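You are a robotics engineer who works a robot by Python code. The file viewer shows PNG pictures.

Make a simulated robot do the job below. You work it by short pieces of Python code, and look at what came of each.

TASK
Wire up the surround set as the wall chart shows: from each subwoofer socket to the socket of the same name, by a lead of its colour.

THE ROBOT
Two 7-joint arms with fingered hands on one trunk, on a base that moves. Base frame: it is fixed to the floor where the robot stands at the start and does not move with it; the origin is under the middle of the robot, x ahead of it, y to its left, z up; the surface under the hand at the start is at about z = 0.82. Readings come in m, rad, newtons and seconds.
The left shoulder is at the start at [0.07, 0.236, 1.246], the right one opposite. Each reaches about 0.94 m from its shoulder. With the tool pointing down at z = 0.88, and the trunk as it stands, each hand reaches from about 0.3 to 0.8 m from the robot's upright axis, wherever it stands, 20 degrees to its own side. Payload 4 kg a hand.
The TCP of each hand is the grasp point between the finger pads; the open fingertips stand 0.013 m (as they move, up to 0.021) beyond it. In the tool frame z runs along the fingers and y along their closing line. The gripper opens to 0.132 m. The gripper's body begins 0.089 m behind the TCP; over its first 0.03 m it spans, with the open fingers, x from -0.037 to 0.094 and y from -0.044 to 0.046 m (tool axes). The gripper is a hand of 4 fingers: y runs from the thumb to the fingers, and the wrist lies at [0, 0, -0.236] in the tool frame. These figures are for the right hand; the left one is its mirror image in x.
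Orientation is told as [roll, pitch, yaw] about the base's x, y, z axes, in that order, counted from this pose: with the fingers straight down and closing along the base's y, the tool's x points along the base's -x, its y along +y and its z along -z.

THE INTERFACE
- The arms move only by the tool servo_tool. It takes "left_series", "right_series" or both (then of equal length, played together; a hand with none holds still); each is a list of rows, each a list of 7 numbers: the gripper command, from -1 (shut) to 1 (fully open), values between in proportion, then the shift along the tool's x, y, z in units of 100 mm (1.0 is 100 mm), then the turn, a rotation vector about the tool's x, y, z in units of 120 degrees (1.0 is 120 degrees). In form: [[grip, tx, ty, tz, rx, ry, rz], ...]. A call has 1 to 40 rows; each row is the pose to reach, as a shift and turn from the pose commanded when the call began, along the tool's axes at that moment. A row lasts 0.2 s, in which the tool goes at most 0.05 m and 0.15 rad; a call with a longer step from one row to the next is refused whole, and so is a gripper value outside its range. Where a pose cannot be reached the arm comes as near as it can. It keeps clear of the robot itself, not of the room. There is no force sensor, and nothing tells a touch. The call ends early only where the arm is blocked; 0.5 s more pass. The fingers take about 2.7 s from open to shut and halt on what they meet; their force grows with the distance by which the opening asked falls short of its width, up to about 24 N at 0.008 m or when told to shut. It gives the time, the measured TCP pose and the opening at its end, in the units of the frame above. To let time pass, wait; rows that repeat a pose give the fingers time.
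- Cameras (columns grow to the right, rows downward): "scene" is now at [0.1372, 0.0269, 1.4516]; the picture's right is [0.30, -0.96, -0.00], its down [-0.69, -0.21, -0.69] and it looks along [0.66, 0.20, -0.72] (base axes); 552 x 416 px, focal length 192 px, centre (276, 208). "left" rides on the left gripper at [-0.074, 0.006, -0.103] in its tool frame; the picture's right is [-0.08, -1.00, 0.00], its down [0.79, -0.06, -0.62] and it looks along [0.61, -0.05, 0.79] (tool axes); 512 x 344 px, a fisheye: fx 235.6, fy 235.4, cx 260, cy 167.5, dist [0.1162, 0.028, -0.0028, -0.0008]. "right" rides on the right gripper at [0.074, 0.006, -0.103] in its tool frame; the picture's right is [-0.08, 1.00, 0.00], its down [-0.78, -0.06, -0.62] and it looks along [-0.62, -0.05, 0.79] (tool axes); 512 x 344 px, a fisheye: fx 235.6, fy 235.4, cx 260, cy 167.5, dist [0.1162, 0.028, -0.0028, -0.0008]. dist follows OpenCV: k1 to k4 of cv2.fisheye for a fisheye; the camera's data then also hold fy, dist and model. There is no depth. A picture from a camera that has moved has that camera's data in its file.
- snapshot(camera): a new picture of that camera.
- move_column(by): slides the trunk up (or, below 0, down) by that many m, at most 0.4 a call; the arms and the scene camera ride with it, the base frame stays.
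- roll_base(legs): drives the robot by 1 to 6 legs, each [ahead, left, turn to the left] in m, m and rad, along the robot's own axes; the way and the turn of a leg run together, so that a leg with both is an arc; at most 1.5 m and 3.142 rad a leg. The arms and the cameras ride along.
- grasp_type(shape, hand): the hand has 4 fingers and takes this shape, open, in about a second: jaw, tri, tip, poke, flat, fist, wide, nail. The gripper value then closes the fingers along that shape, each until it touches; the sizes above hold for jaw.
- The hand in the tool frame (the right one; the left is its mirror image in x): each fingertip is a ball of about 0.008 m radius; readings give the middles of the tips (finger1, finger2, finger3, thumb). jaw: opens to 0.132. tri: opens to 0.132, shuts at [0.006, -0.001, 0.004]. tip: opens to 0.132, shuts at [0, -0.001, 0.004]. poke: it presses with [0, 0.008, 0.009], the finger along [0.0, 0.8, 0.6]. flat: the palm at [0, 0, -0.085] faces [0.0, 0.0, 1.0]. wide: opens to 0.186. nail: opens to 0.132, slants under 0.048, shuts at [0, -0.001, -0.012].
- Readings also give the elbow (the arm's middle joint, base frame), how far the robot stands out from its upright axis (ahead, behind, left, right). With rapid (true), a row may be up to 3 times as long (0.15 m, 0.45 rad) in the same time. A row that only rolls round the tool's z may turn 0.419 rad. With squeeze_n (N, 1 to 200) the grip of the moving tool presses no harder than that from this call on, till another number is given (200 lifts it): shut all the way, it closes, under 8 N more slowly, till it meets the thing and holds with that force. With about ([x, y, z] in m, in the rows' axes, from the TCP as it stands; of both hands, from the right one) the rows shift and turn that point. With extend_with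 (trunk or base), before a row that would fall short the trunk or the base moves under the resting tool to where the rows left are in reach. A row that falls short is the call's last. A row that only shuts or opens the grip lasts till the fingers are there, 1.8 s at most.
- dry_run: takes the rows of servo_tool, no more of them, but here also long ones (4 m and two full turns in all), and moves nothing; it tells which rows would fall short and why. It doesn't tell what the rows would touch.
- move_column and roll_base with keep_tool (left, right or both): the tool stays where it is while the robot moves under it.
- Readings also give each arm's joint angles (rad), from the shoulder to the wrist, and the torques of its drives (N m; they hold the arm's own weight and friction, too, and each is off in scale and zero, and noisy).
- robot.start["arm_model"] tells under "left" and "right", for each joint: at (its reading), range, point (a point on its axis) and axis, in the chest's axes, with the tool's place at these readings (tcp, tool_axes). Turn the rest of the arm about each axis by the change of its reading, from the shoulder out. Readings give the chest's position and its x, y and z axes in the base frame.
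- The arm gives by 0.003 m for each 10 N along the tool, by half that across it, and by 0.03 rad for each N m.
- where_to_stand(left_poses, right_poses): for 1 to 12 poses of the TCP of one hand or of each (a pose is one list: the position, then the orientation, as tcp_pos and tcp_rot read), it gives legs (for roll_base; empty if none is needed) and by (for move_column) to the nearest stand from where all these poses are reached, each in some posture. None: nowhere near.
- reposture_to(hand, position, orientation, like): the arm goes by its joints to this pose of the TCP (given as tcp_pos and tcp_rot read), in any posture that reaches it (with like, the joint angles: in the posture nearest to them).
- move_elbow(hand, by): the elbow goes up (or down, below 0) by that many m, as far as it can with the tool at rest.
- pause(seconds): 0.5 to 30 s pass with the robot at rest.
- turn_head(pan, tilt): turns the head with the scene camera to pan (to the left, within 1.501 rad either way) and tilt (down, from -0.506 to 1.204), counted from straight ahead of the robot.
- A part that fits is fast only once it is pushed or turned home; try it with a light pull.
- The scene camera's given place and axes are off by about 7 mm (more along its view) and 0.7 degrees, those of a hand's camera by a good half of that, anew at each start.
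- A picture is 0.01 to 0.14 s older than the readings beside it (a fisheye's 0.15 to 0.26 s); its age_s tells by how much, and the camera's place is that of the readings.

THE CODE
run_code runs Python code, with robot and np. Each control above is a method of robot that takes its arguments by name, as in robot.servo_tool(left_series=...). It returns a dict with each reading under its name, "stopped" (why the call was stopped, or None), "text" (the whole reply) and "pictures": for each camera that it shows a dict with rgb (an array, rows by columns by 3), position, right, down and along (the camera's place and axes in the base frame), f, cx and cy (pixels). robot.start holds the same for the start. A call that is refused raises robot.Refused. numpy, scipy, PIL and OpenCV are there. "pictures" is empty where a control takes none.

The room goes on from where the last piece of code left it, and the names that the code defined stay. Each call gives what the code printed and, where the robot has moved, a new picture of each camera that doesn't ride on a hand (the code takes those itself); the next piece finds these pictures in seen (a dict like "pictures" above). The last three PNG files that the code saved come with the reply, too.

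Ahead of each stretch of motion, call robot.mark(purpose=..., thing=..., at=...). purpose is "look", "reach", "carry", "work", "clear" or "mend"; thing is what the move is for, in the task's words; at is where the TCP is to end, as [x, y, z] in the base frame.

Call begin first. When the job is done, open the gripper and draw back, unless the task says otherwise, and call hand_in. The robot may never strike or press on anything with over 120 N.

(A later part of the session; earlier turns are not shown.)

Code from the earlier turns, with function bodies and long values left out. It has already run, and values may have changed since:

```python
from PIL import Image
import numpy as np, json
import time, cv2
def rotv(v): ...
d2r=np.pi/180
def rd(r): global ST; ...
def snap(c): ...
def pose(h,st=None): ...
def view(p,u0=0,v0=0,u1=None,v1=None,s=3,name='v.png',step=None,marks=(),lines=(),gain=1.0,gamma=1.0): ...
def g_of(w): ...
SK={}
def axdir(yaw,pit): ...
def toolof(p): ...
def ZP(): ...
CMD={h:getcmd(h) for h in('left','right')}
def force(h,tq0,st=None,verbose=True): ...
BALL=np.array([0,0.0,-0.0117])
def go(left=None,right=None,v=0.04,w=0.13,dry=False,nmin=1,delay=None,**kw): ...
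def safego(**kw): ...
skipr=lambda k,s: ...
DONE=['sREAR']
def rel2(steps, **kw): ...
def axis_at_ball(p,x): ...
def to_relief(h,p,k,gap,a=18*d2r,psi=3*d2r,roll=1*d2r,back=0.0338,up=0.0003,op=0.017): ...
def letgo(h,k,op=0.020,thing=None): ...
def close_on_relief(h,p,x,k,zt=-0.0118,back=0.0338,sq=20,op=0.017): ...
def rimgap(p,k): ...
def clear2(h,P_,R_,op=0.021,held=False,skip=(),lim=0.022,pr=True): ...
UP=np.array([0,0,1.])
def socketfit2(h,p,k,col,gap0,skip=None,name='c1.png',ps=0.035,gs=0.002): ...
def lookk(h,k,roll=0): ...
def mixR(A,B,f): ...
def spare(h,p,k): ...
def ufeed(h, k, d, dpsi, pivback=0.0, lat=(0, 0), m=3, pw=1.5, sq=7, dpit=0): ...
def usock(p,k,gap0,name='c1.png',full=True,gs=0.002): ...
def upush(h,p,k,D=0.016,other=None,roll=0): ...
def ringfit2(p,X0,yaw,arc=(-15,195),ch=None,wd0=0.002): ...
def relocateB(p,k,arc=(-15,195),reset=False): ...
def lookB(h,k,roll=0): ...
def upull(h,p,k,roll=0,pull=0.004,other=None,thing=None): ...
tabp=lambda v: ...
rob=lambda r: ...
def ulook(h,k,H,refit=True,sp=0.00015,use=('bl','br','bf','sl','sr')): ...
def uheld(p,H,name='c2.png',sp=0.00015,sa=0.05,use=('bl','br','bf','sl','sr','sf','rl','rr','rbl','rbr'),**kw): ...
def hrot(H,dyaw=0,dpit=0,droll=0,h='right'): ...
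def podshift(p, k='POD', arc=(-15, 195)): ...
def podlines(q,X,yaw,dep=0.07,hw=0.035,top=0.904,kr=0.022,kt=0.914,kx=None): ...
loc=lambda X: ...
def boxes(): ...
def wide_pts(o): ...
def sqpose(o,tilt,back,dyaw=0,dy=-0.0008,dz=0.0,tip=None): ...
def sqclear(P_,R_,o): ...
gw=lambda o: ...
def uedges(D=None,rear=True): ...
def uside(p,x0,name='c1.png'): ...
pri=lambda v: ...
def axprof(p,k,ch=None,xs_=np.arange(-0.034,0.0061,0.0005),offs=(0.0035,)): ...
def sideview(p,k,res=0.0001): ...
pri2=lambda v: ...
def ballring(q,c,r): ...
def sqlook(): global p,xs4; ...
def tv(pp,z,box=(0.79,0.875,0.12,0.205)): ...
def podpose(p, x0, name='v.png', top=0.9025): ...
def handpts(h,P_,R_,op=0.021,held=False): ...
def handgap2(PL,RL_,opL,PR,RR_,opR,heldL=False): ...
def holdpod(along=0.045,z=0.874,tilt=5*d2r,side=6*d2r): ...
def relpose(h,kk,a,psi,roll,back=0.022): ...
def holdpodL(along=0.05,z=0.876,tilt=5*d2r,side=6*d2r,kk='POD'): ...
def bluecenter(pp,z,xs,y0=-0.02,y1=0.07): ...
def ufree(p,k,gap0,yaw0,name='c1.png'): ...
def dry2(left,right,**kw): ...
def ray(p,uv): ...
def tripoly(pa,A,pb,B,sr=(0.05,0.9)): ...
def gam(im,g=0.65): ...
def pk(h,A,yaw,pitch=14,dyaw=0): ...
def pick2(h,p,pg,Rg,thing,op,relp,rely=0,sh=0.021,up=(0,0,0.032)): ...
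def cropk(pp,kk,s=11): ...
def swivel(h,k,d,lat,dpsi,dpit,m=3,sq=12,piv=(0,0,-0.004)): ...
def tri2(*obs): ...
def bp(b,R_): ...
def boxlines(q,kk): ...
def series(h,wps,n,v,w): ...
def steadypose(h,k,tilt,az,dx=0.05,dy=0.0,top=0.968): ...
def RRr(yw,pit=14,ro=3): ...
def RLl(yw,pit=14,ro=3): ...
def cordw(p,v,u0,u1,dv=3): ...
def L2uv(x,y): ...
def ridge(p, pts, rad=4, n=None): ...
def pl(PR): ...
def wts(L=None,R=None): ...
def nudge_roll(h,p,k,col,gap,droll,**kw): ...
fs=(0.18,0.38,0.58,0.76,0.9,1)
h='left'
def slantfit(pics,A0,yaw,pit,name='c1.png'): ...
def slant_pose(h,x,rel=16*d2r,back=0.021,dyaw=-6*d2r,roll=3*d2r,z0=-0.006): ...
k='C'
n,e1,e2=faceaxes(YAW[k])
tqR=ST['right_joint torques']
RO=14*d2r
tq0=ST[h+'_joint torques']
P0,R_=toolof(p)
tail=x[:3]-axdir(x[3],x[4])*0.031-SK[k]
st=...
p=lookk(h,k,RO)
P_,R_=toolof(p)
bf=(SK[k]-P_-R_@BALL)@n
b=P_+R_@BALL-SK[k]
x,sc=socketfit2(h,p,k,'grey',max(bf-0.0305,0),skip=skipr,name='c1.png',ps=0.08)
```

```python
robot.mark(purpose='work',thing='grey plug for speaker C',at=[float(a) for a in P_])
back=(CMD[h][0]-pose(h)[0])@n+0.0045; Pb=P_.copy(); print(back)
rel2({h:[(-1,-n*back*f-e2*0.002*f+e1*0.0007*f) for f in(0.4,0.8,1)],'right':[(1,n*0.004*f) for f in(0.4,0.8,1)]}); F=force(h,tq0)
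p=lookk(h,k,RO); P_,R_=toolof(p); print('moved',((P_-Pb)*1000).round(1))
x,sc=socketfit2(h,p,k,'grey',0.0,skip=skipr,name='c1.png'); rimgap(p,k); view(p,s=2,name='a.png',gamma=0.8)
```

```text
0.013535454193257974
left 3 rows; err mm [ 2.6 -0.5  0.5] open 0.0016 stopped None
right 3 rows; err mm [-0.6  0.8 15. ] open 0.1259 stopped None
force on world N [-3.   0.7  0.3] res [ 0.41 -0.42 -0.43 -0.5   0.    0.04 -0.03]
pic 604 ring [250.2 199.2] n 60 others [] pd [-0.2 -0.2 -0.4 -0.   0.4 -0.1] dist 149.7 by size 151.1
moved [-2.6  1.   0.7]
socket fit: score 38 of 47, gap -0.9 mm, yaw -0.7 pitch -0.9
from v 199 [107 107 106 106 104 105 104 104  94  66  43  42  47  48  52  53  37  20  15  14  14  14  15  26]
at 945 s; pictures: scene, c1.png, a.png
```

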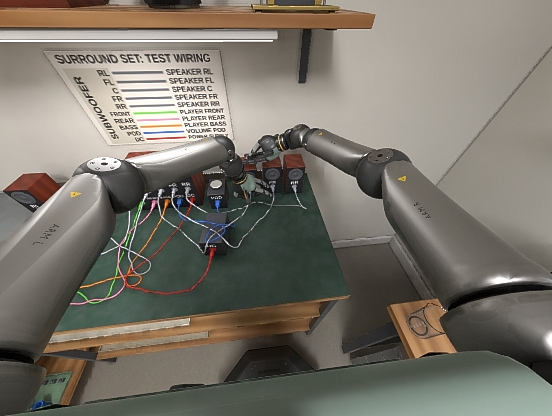

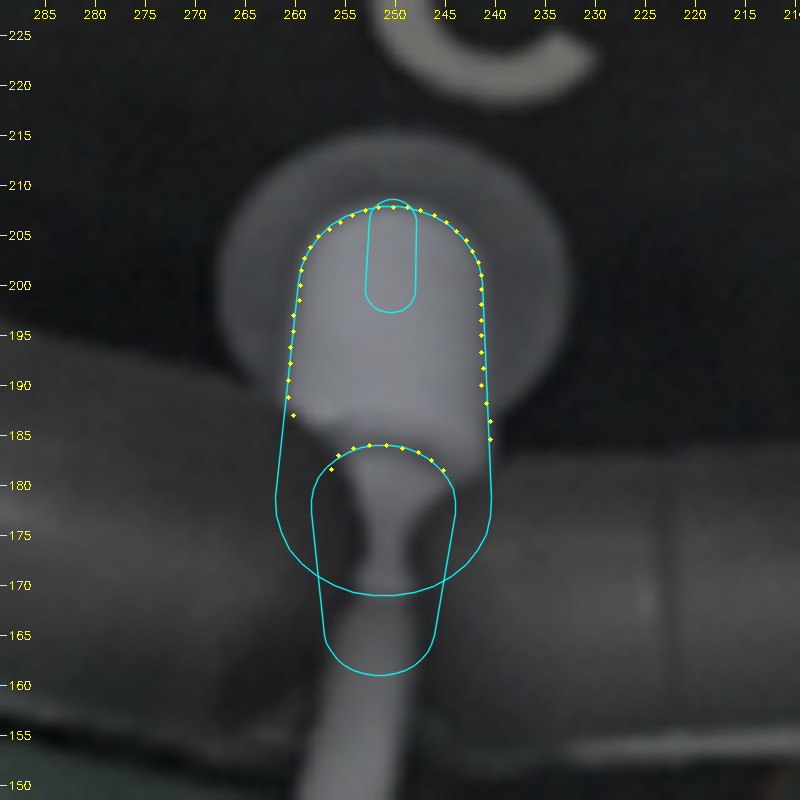

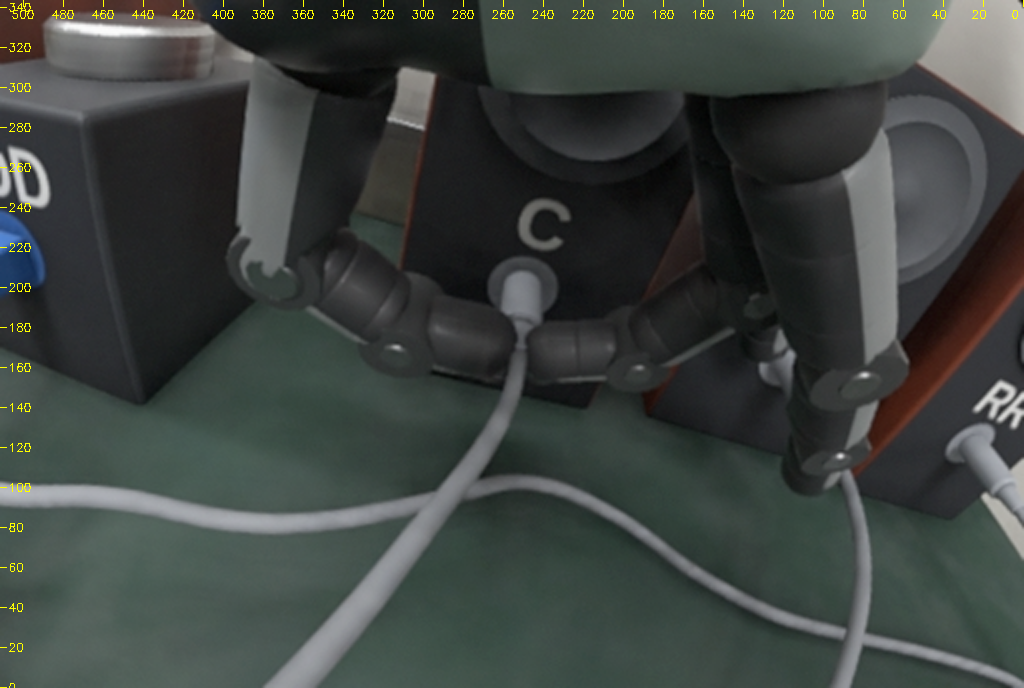

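```python
pl=snap('left'); pr=snap('right'); ps=snap('scene')
view(pl,s=2,name='a.png'); view(pr,s=2,name='b.png'); view(ps,s=2,name='c.png')
print(pose('left')[0],pose('right')[0],ST['left_opening'])
print(SK)
print({k:v for k,v in ST.items() if 'tip' in k})
```

```text
[0.8782 0.0162 0.854 ] [0.9537 0.0243 1.0085] 0.0016
{'C': array([0.90611965, 0.0235129 , 0.86416491]), 'DC': array([0.62679846, 0.15748905, 0.86415201]), 'FL': array([0.84653143, 0.61660683, 0.8643876 ]), 'FR': array([ 0.92034062, -0.08023295,  0.86418912]), 'POD': array([0.84894019, 0.1564084 , 0.8642414 ]), 'RR': array([ 0.90448513, -0.17665819,  0.8642385 ]), 'sBASS': array([0.87237093, 0.3623266 , 0.86417115]), 'sC': array([0.8723385 , 0.36233679, 0.92428953]), 'sDC': array([0.8725523 , 0.26212233, 0.86424793]), 'sFL': array([0.87220486, 0.41241626, 0.9242854 ]), 'sFR': array([0.87246188, 0.31229017, 0.92430755]), 'sFRONT': array([0.87208899, 0.46246135, 0.8641748 ]), 'sPOD': array([0.87249422, 0.31223613, 0.86419174]), 'sREAR': array([0.872225  , 0.41238939, 0.86416126]), 'sRL': array([0.87207052, 0.46250177, 0.92425219]), 'sRR': array([0.87255396, 0.26222679, 0.92428127]), 'RL': array([0.87362635, 0.84047406, 0.86423336]), '_0pFRONT': array([0.66264126, 0.75478812, 0.8643882 ]), '_0pREAR': array([0.65944585, 0.70473231, 0.86427872]), '_0pBASS': array([0.65626636, 0.65468798, 0.86419546]), 'pFRONT': array([0.65794523, 0.74623558, 0.8643    ]), 'pREAR': array([0.6561723 , 0.69626702, 0.8643    ]), 'pBASS': array([0.65439937, 0.64629846, 0.8643    ]), '_0DC': array([0.61674861, 0.1396155 , 0.86415201])}
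{'left_fingertips': [[-0.0232, 0.0809, 0.003], [0.0002, 0.0069, -0.0101], [0.0231, 0.0783, 0.0042], [-0.0003, -0.0113, -0.014]], 'right_fingertips': [[0.0237, 0.0087, 0.0145], [0.0012, 0.0249, 0.0172], [-0.0233, 0.0107, 0.0137], [0.0, 0.0162, 0.0041]]}
at 945 s; pictures: a.png, b.png, c.png
```

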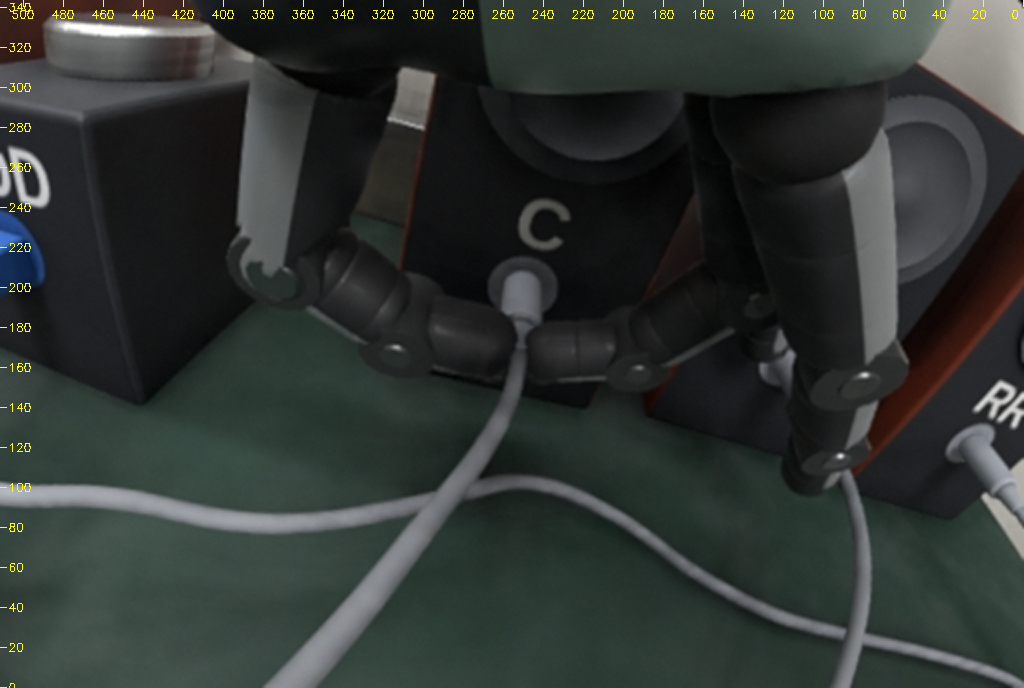

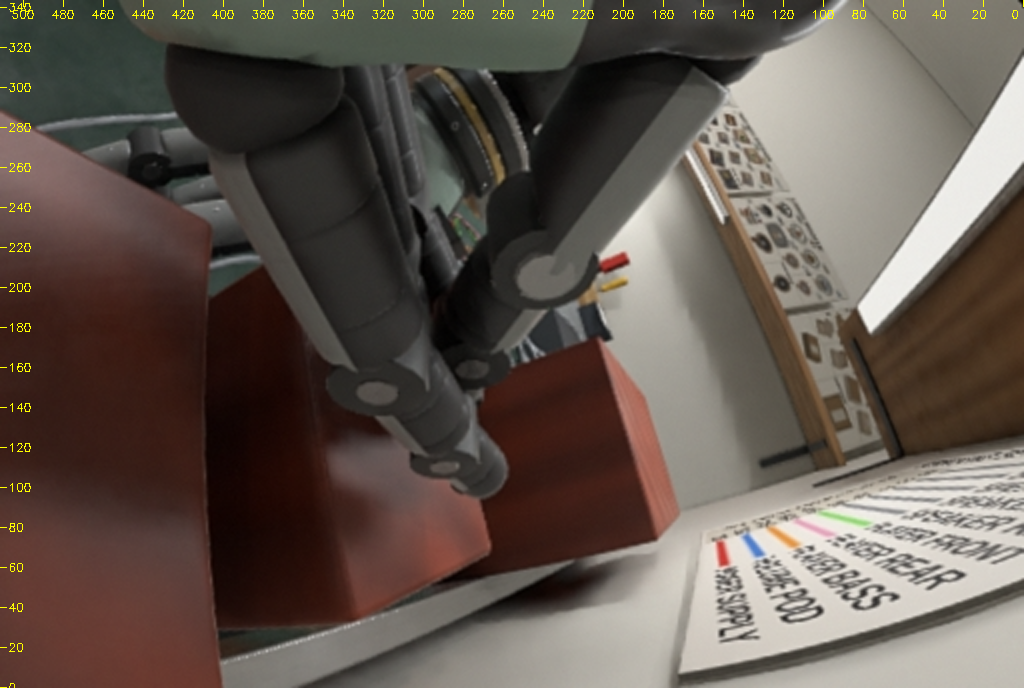

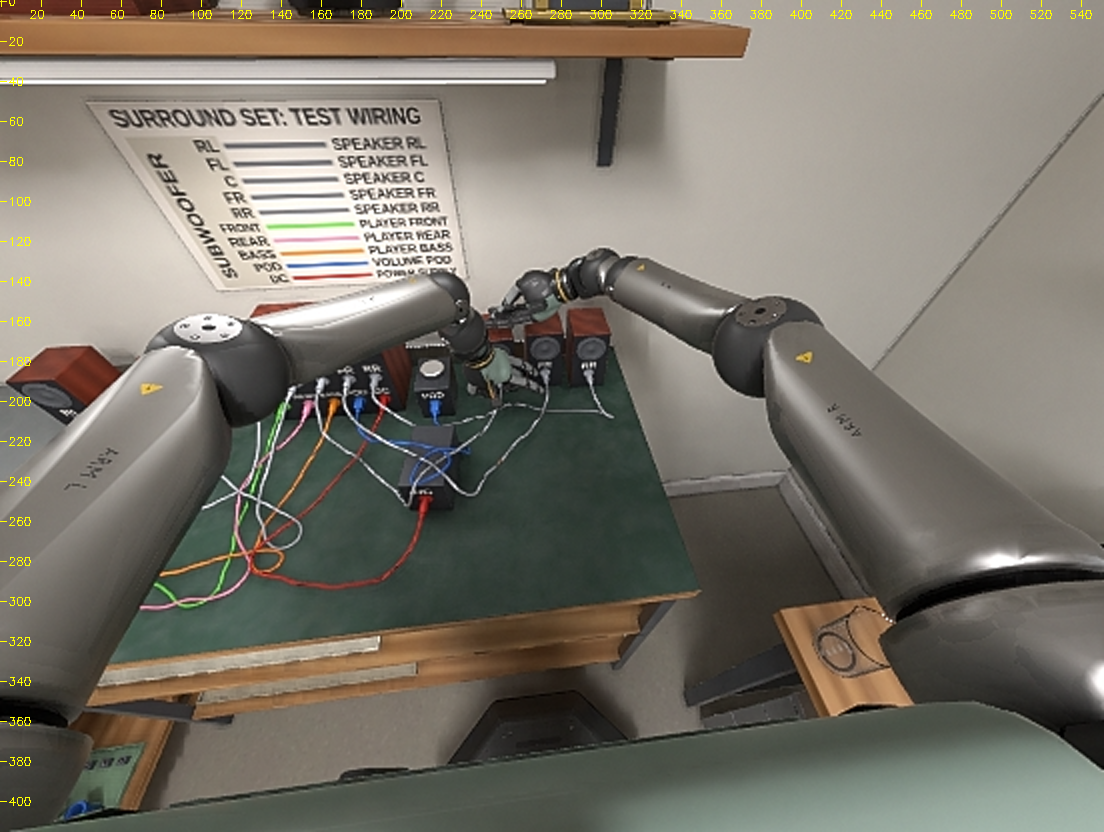

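```python
DONE.append('C')
aw=letgo('left','C',op=0.015,thing='grey lead at speaker C')
print(aw[0], ST['left_fingertips'])
pl=snap('left'); view(pl,s=2,name='a.png')
P_,R_=pose('left'); print([np.round(P_+R_@np.array(t),3) for t in ST['left_fingertips']])
```

```text
left 2 rows; err mm [ 0.2 -0.6  0.2] mrad [ 2. -4. -3.] open 0.015 tq [33.26, 0.34, 7.19, -0.58, 1.02, -0.04, -0.05] stopped None
[0.85982184 0.02195482 0.87950579] [[-0.0227, 0.0985, -0.0102], [-0.0001, 0.0167, -0.011], [0.0224, 0.0982, -0.0088], [-0.0003, -0.0181, -0.0131]]
[array([ 0.86 , -0.08 ,  0.881]), array([0.876, 0.003, 0.868]), array([ 0.903, -0.074,  0.892]), array([0.873, 0.037, 0.861])]
at 946 s; pictures: scene, a.png
```

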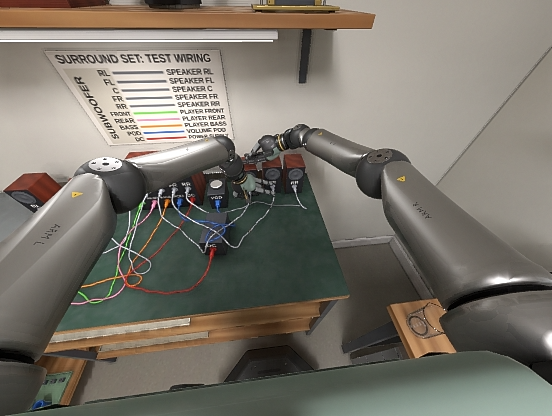

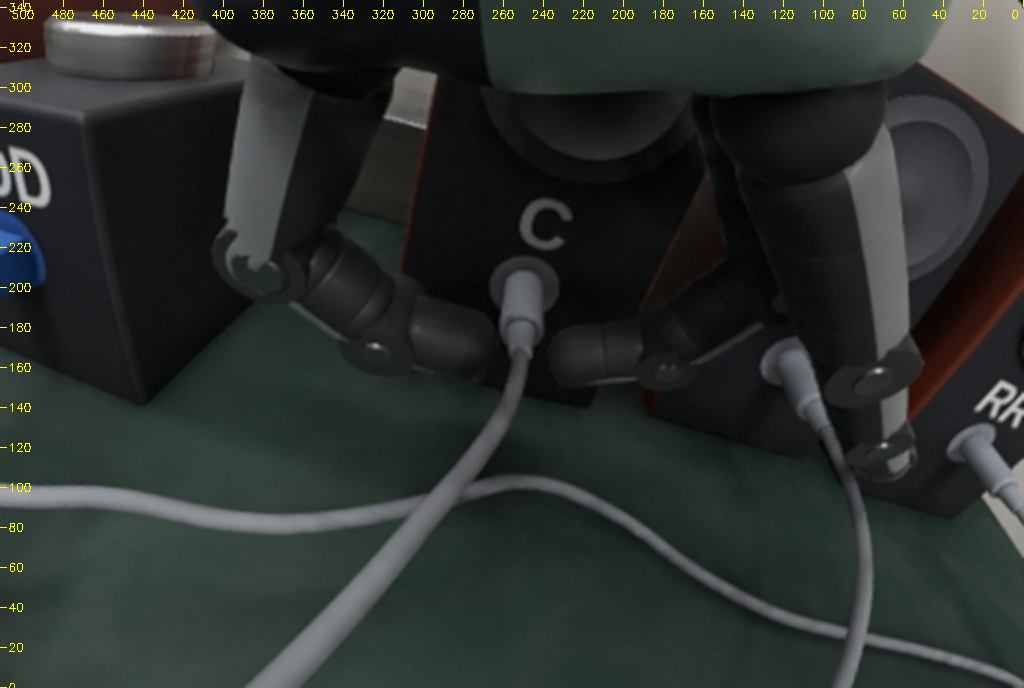

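```python
RL0=CMD['left'][1]; RR0=CMD['right'][1]; PR=pose('right')[0]
Lw=[(aw[0],aw[1],g_of(0.015)),(np.array([0.825,0.035,0.95]),RL0,g_of(0.03))]
Rw=[(PR+np.array([-0.004,-0.004,0.025]),RR0,1),(np.array([0.905,-0.06,1.06]),RR0,1)]
r=go(left=Lw,right=Rw,dry=True,nmin=5)
```

```text
5 rows; every row is in reach
left
  least gap between hands 0.033
at 946 s; pictures: scene
```

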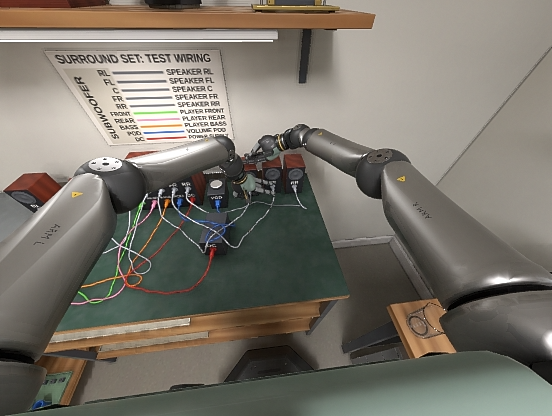

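```python
Lw=[(aw[0],aw[1],g_of(0.015)),(np.array([0.815,0.04,0.95]),RL0,g_of(0.03))]
Rw=[(PR+np.array([-0.003,-0.005,0.025]),RR0,1),(np.array([0.918,-0.075,1.06]),RR0,1)]
robot.mark(purpose='clear',thing='grey lead at speaker C',at=[0.815,0.04,0.95])
r=safego(left=Lw,right=Rw,nmin=6)
time.sleep(0.4)
pl=snap('left'); pr=snap('right')
view(pl,s=2,name='a.png'); view(pr,s=2,name='b.png')
ims=[sideview(pl,k) for k in('C','FR','RR','POD')]
Image.fromarray(np.vstack([np.hstack(ims[:2]),np.hstack(ims[2:])])).save('c.png')
```

```text
6 rows; every row is in reach
left
  least gap between hands 0.032
left 6 rows; err mm [0.2 0.7 0.3] mrad [ 2. -2. -3.] open 0.0297 tq [31.23, 0.76, 9.1, 0.0, 0.88, -0.08, -0.13] stopped None
right 6 rows; err mm [-1.  -0.2  0.6] mrad [ 2.  3. -0.] open 0.1259 tq [24.21, -2.62, 9.72, -2.05, 1.25, 0.32, 0.22] stopped None
at 948 s; pictures: scene, a.png, b.png, c.png
```

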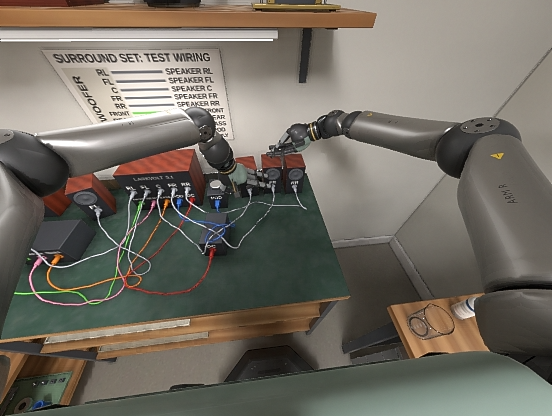

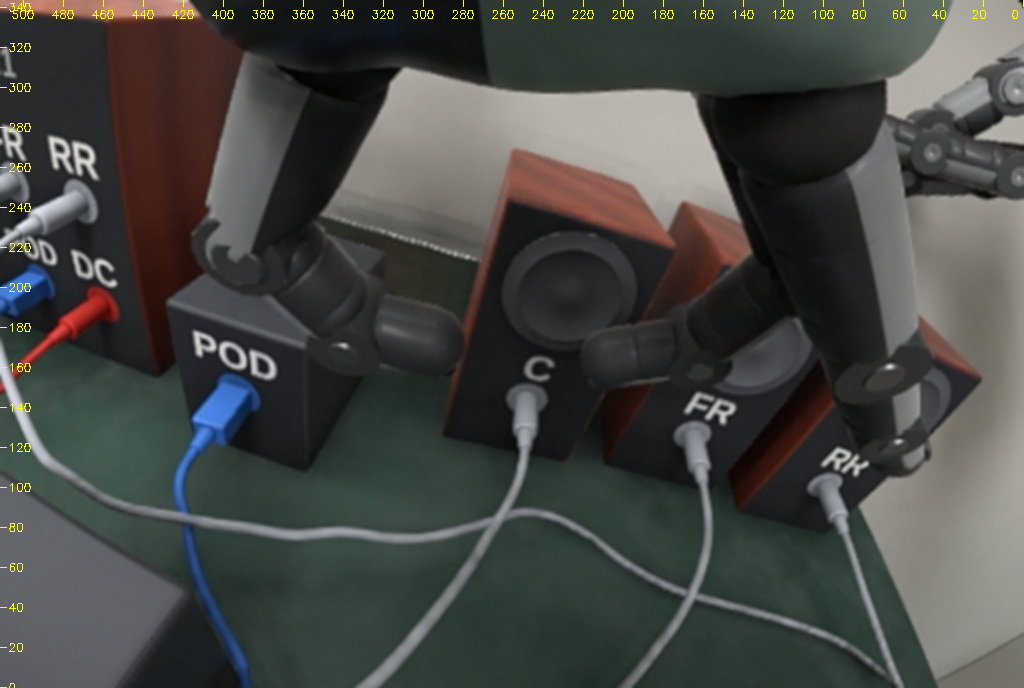

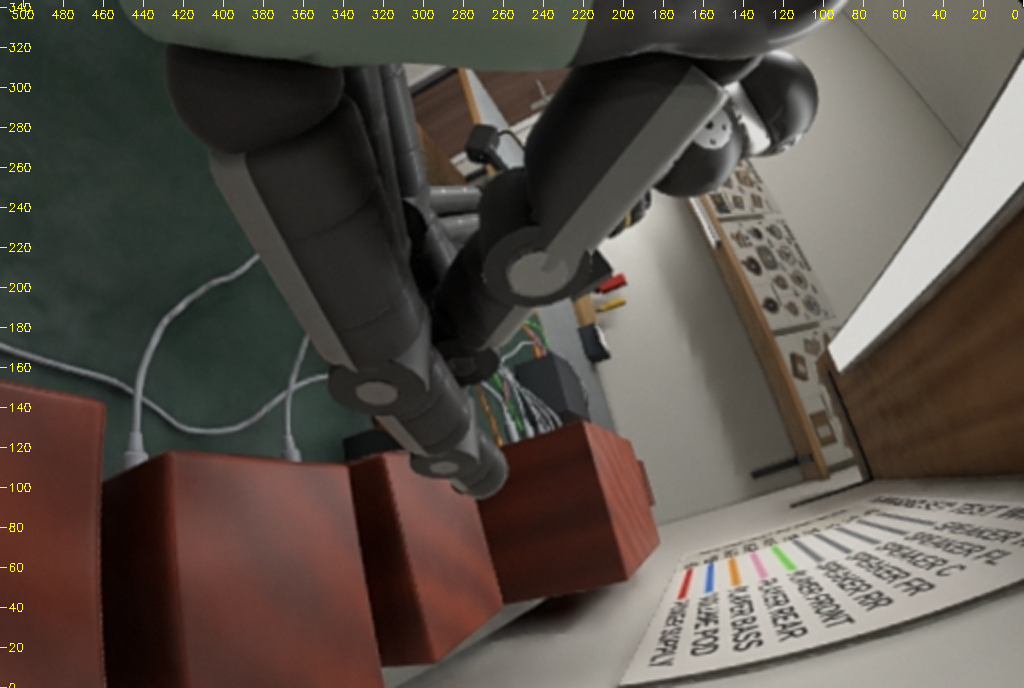

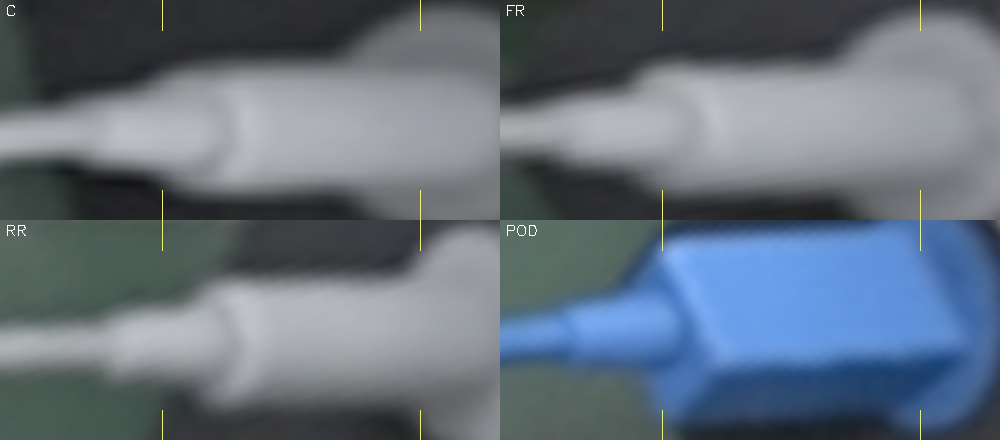

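```python
RLe=RLl(0,14,0)
Lw=[(np.array([0.745,0.14,1.025]),mixR(RL0,RLe,0.45),0.3),(np.array([0.68,0.33,1.04]),RLe,1.0)]
for dz in (0,-20,-35):
    RRe=rotv(np.array([0,0,dz*d2r]))@RR0
    Rw=[(np.array([0.68,-0.25,1.08]),RRe,1)]
    r=go(left=Lw,right=Rw,dry=True)
print(ST['right_joint angles'] if 'right_joint angles' in ST else [k for k in ST.keys()])
print(ST['right_elbow'] if 'right_elbow' in ST else None)
```

```text
11 rows; every row is in reach
left
  least gap between hands 0.062
11 rows; every row is in reach
left
  least gap between hands 0.062
11 rows; every row is in reach
left
  least gap between hands 0.062
[1.726, 0.499, -2.117, 1.005, 0.003, 0.808, -1.543]
[0.5176, -0.3808, 1.2751]
at 948 s; pictures: scene
```

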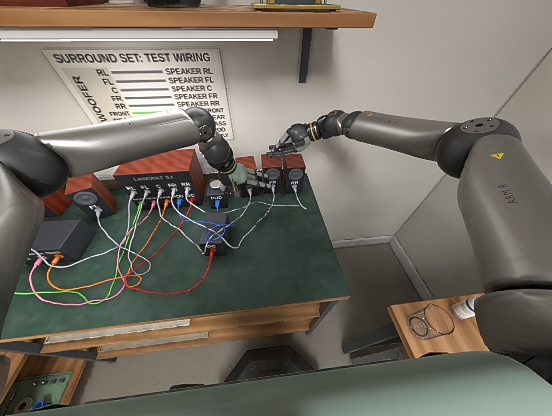

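```python
ps=snap('scene')
for (u,v) in ((388,236),(432,288)):
    d=np.array(ps['along'])+np.array(ps['right'])*(u-ps['cx'])/ps['f']+np.array(ps['down'])*(v-ps['cy'])/ps['f']
    o=np.array(ps['position']); print(np.round(o+d*((0.08-o[2])/d[2]),2))
```

```text
[ 1.04 -1.03  0.08]
[ 0.61 -1.13  0.08]
at 948 s; pictures: none, as the robot has not moved
```

```python
RRe=rotv(np.array([0,0,-20*d2r]))@RR0
Rw=[(np.array([0.69,-0.22,1.08]),RRe,1)]
robot.mark(purpose='clear',thing='surround set',at=[0.68,0.33,1.04])
r=safego(left=Lw,right=Rw,nmin=12)
time.sleep(0.5)
pl=snap('left'); pr=snap('right'); ps=snap('scene')
view(pl,s=2,name='a.png'); view(ps,0,140,360,350,s=4,name='b.png')
ks=['sRL','sFL','sC','sFR','sRR','sFRONT','sREAR','sBASS','sPOD','sDC','POD','FL']
ims=[sideview(pl,k) for k in ks]
Image.fromarray(np.vstack([np.hstack(ims[i:i+3]) for i in range(0,12,3)])).save('c.png')
```

```text
12 rows; every row is in reach
left
  least gap between hands 0.062
left 12 rows; err mm [0.2 1.4 0.1] mrad [-4. -1. -0.] open 0.1317 tq [20.63, -4.52, 8.45, -2.52, 0.48, -0.1, -0.12] stopped None
right 12 rows; err mm [-0.7  1.5  0.9] mrad [ 3. -4. -1.] open 0.1259 tq [10.86, -7.42, 11.16, 0.97, 1.41, 0.51, 0.23] stopped None
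at 952 s; pictures: scene, a.png, b.png, c.png
```

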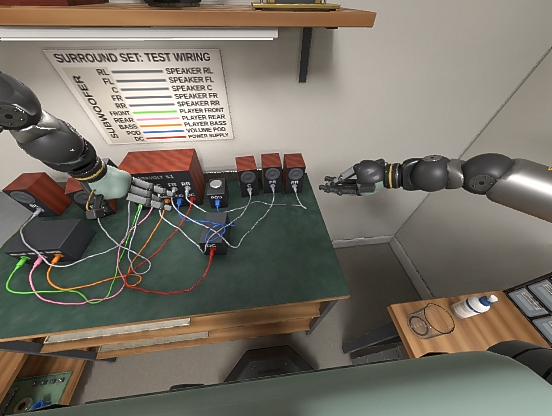

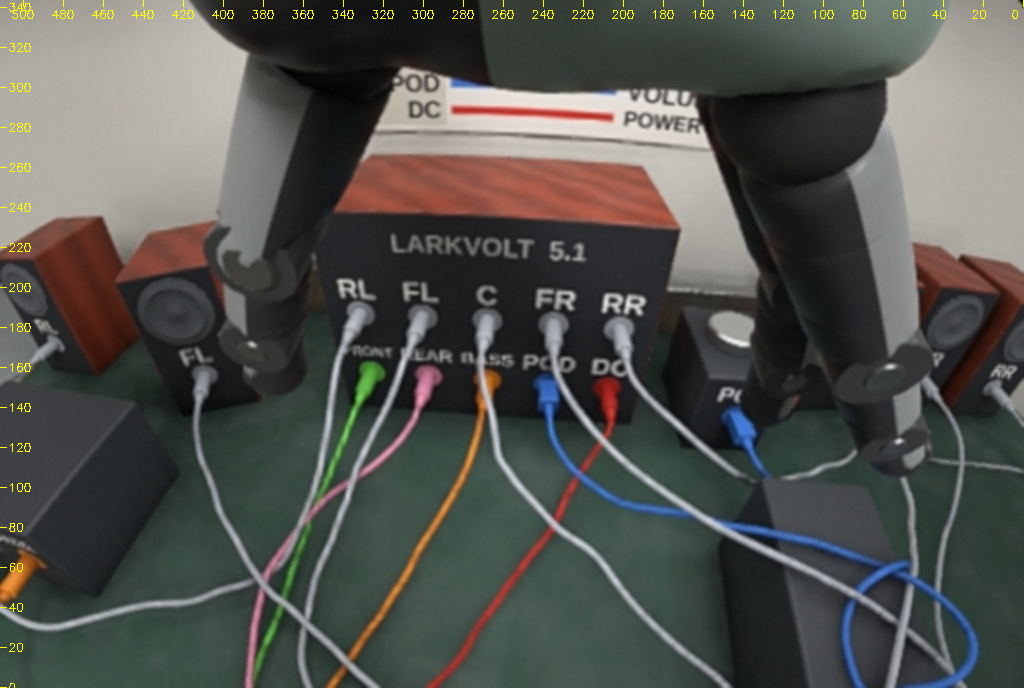

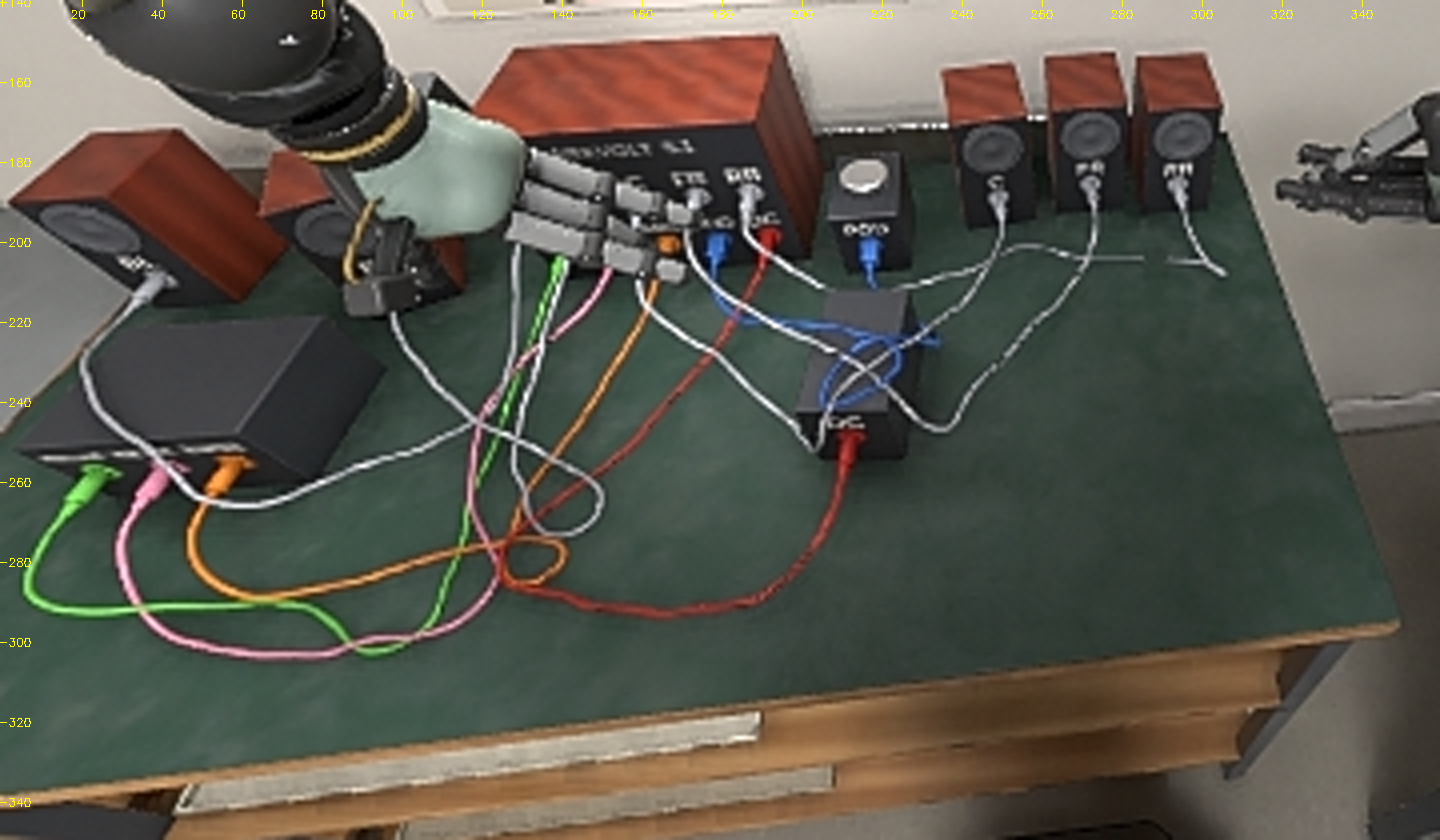

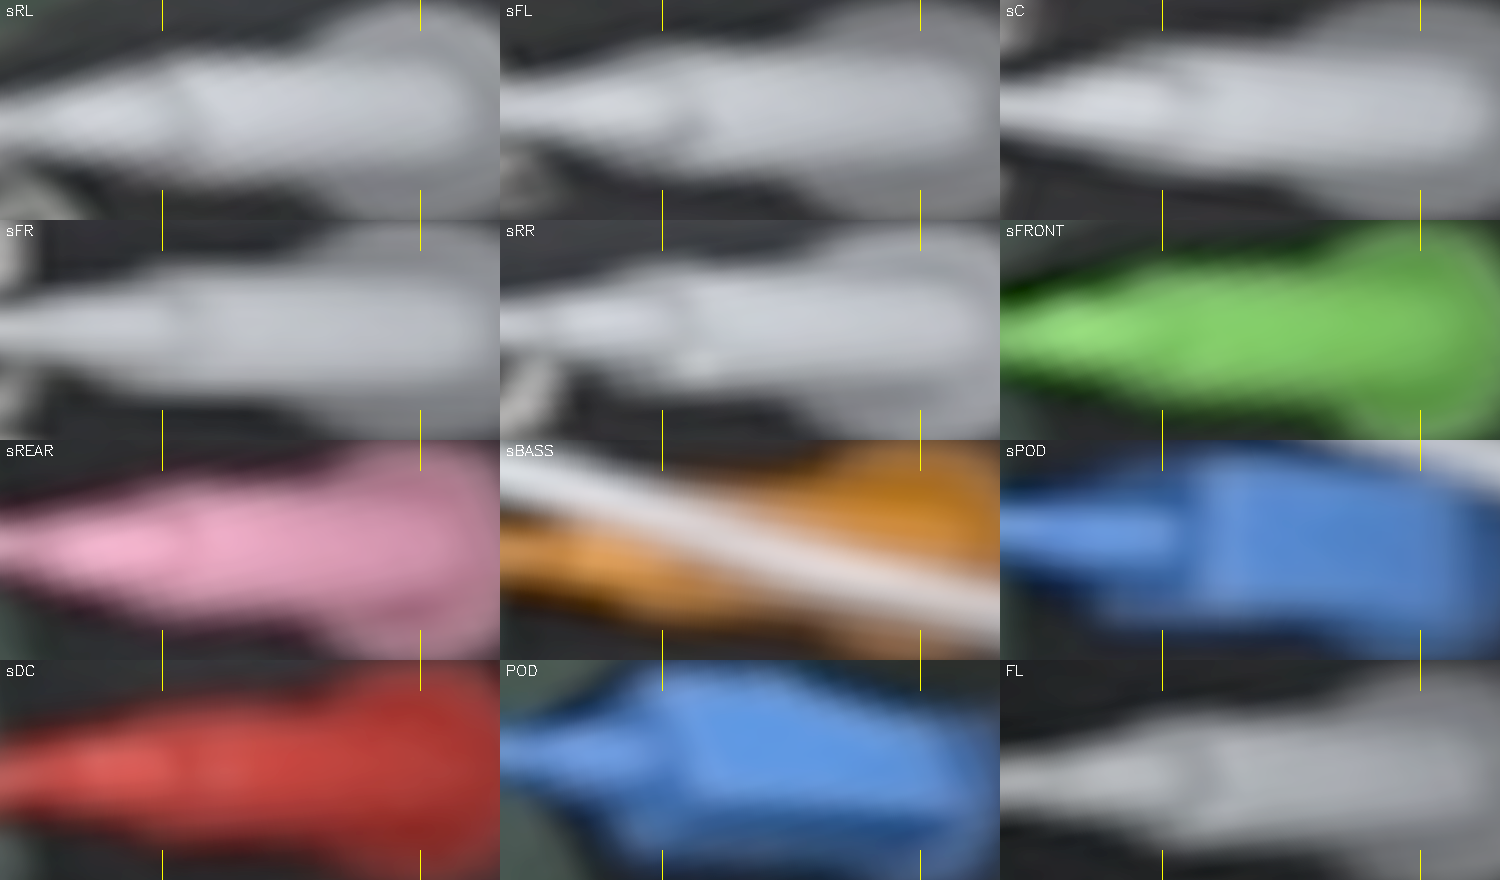

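```python
ks=['DC','pFRONT','pREAR','pBASS','RL','C','FR','RR','POD']
ims=[sideview(ps,k) for k in ks]
Image.fromarray(np.vstack([np.hstack(ims[i:i+3]) for i in range(0,9,3)])).save('a.png')
view(pr,s=2,name='b.png')
p0=dict(robot.start['pictures']['scene']); p0['cam']='scene'
# both pictures laid onto the plane of the mat
def top(p,z=0.822,res=0.001):
    xs=np.arange(1.08,0.36,-res); ys=np.arange(1.0,-0.30,-res); Y,X=np.meshgrid(ys,xs); P=np.stack([X.ravel(),Y.ravel(),np.full(X.size,z)],1)
    d=P-np.array(p['position']); zz=d@np.array(p['along']); u=p['cx']+p['f']*(d@np.array(p['right']))/zz; v=p['cy']+p['f']*(d@np.array(p['down']))/zz
    return cv2.remap(p['rgb'],u.reshape(X.shape).astype(np.float32),v.reshape(X.shape).astype(np.float32),cv2.INTER_CUBIC)
Image.fromarray(np.vstack([top(p0),top(ps)])).save('c.png')
print(p0['position'],ps['position'])
```

```text
[0.1372 0.0269 1.4516] [ 0.2741 -0.0066  1.4407]
at 952 s; pictures: a.png, b.png, c.png
```

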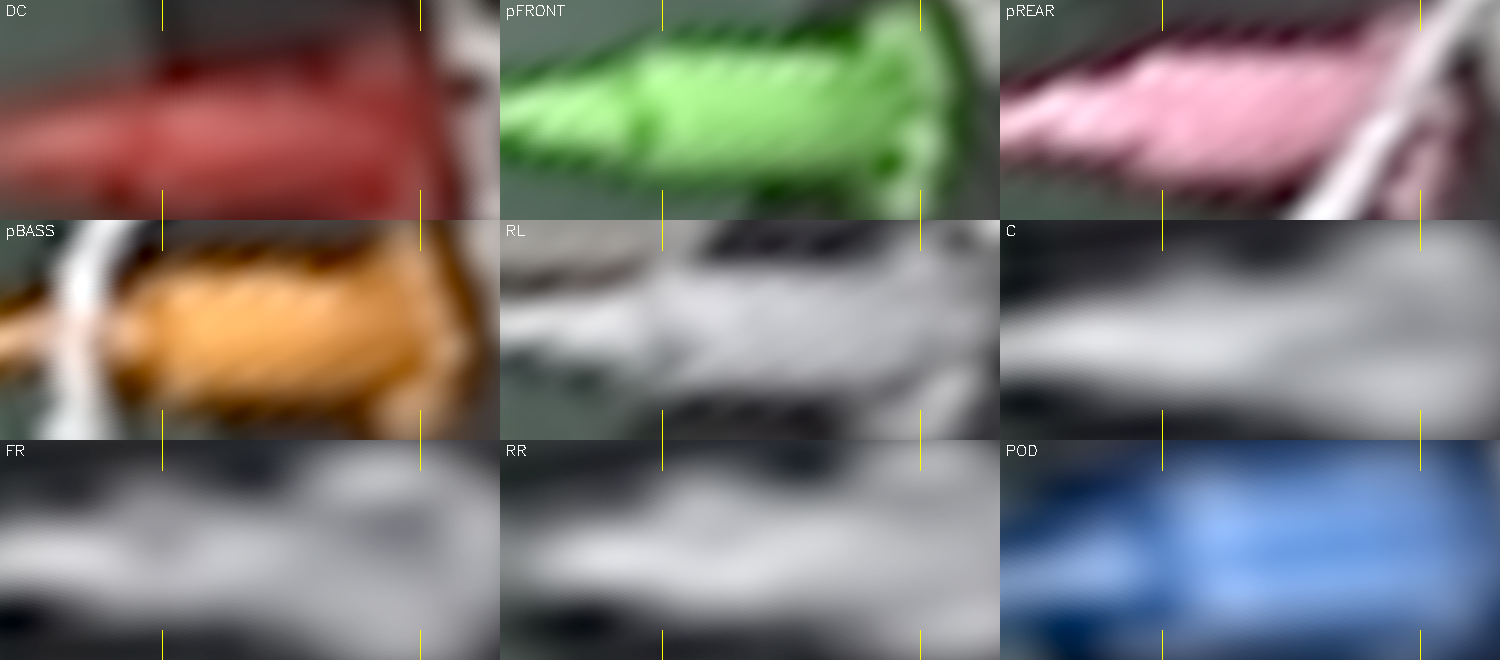

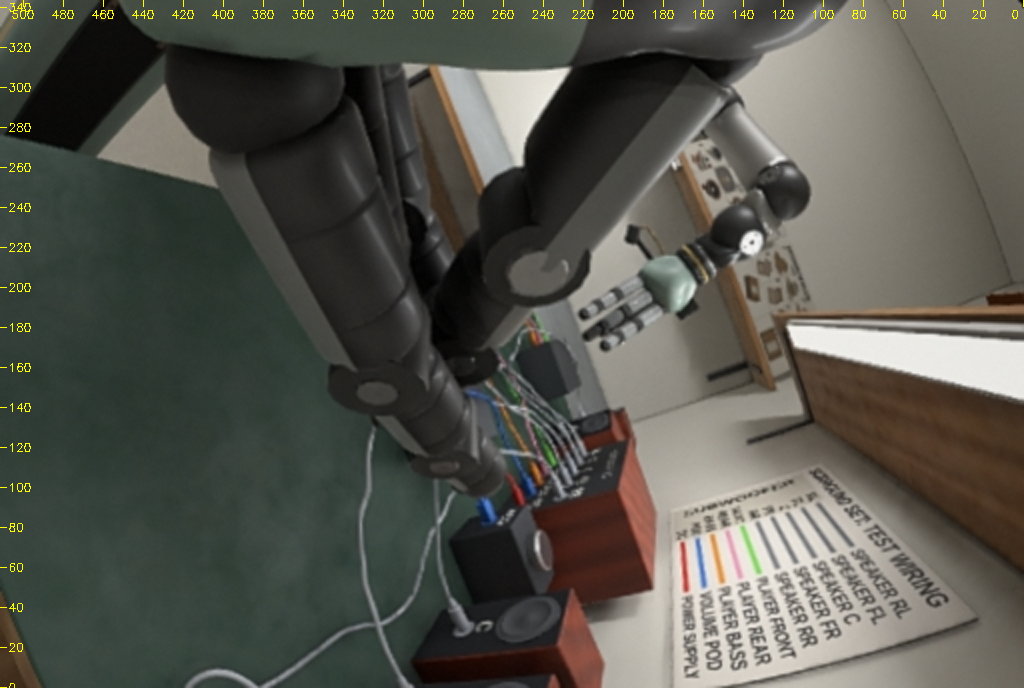

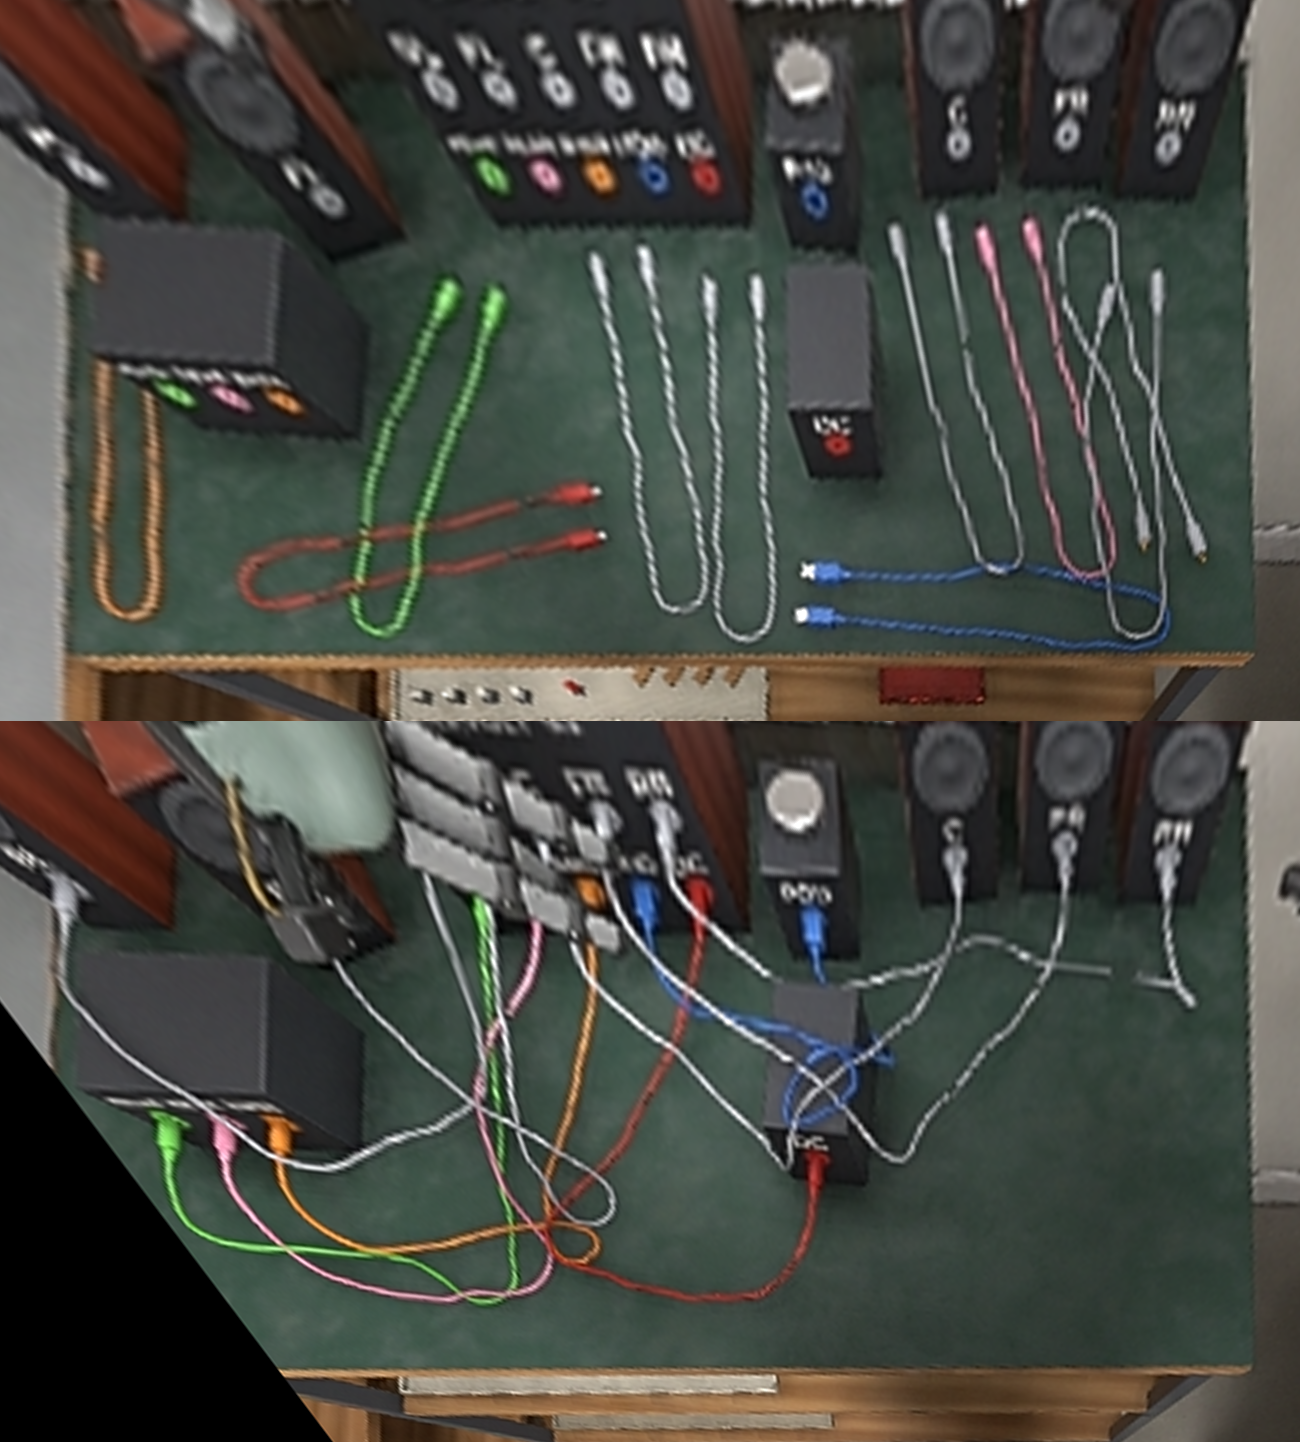

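Request:
hand_in()

```text
Handed in.
```

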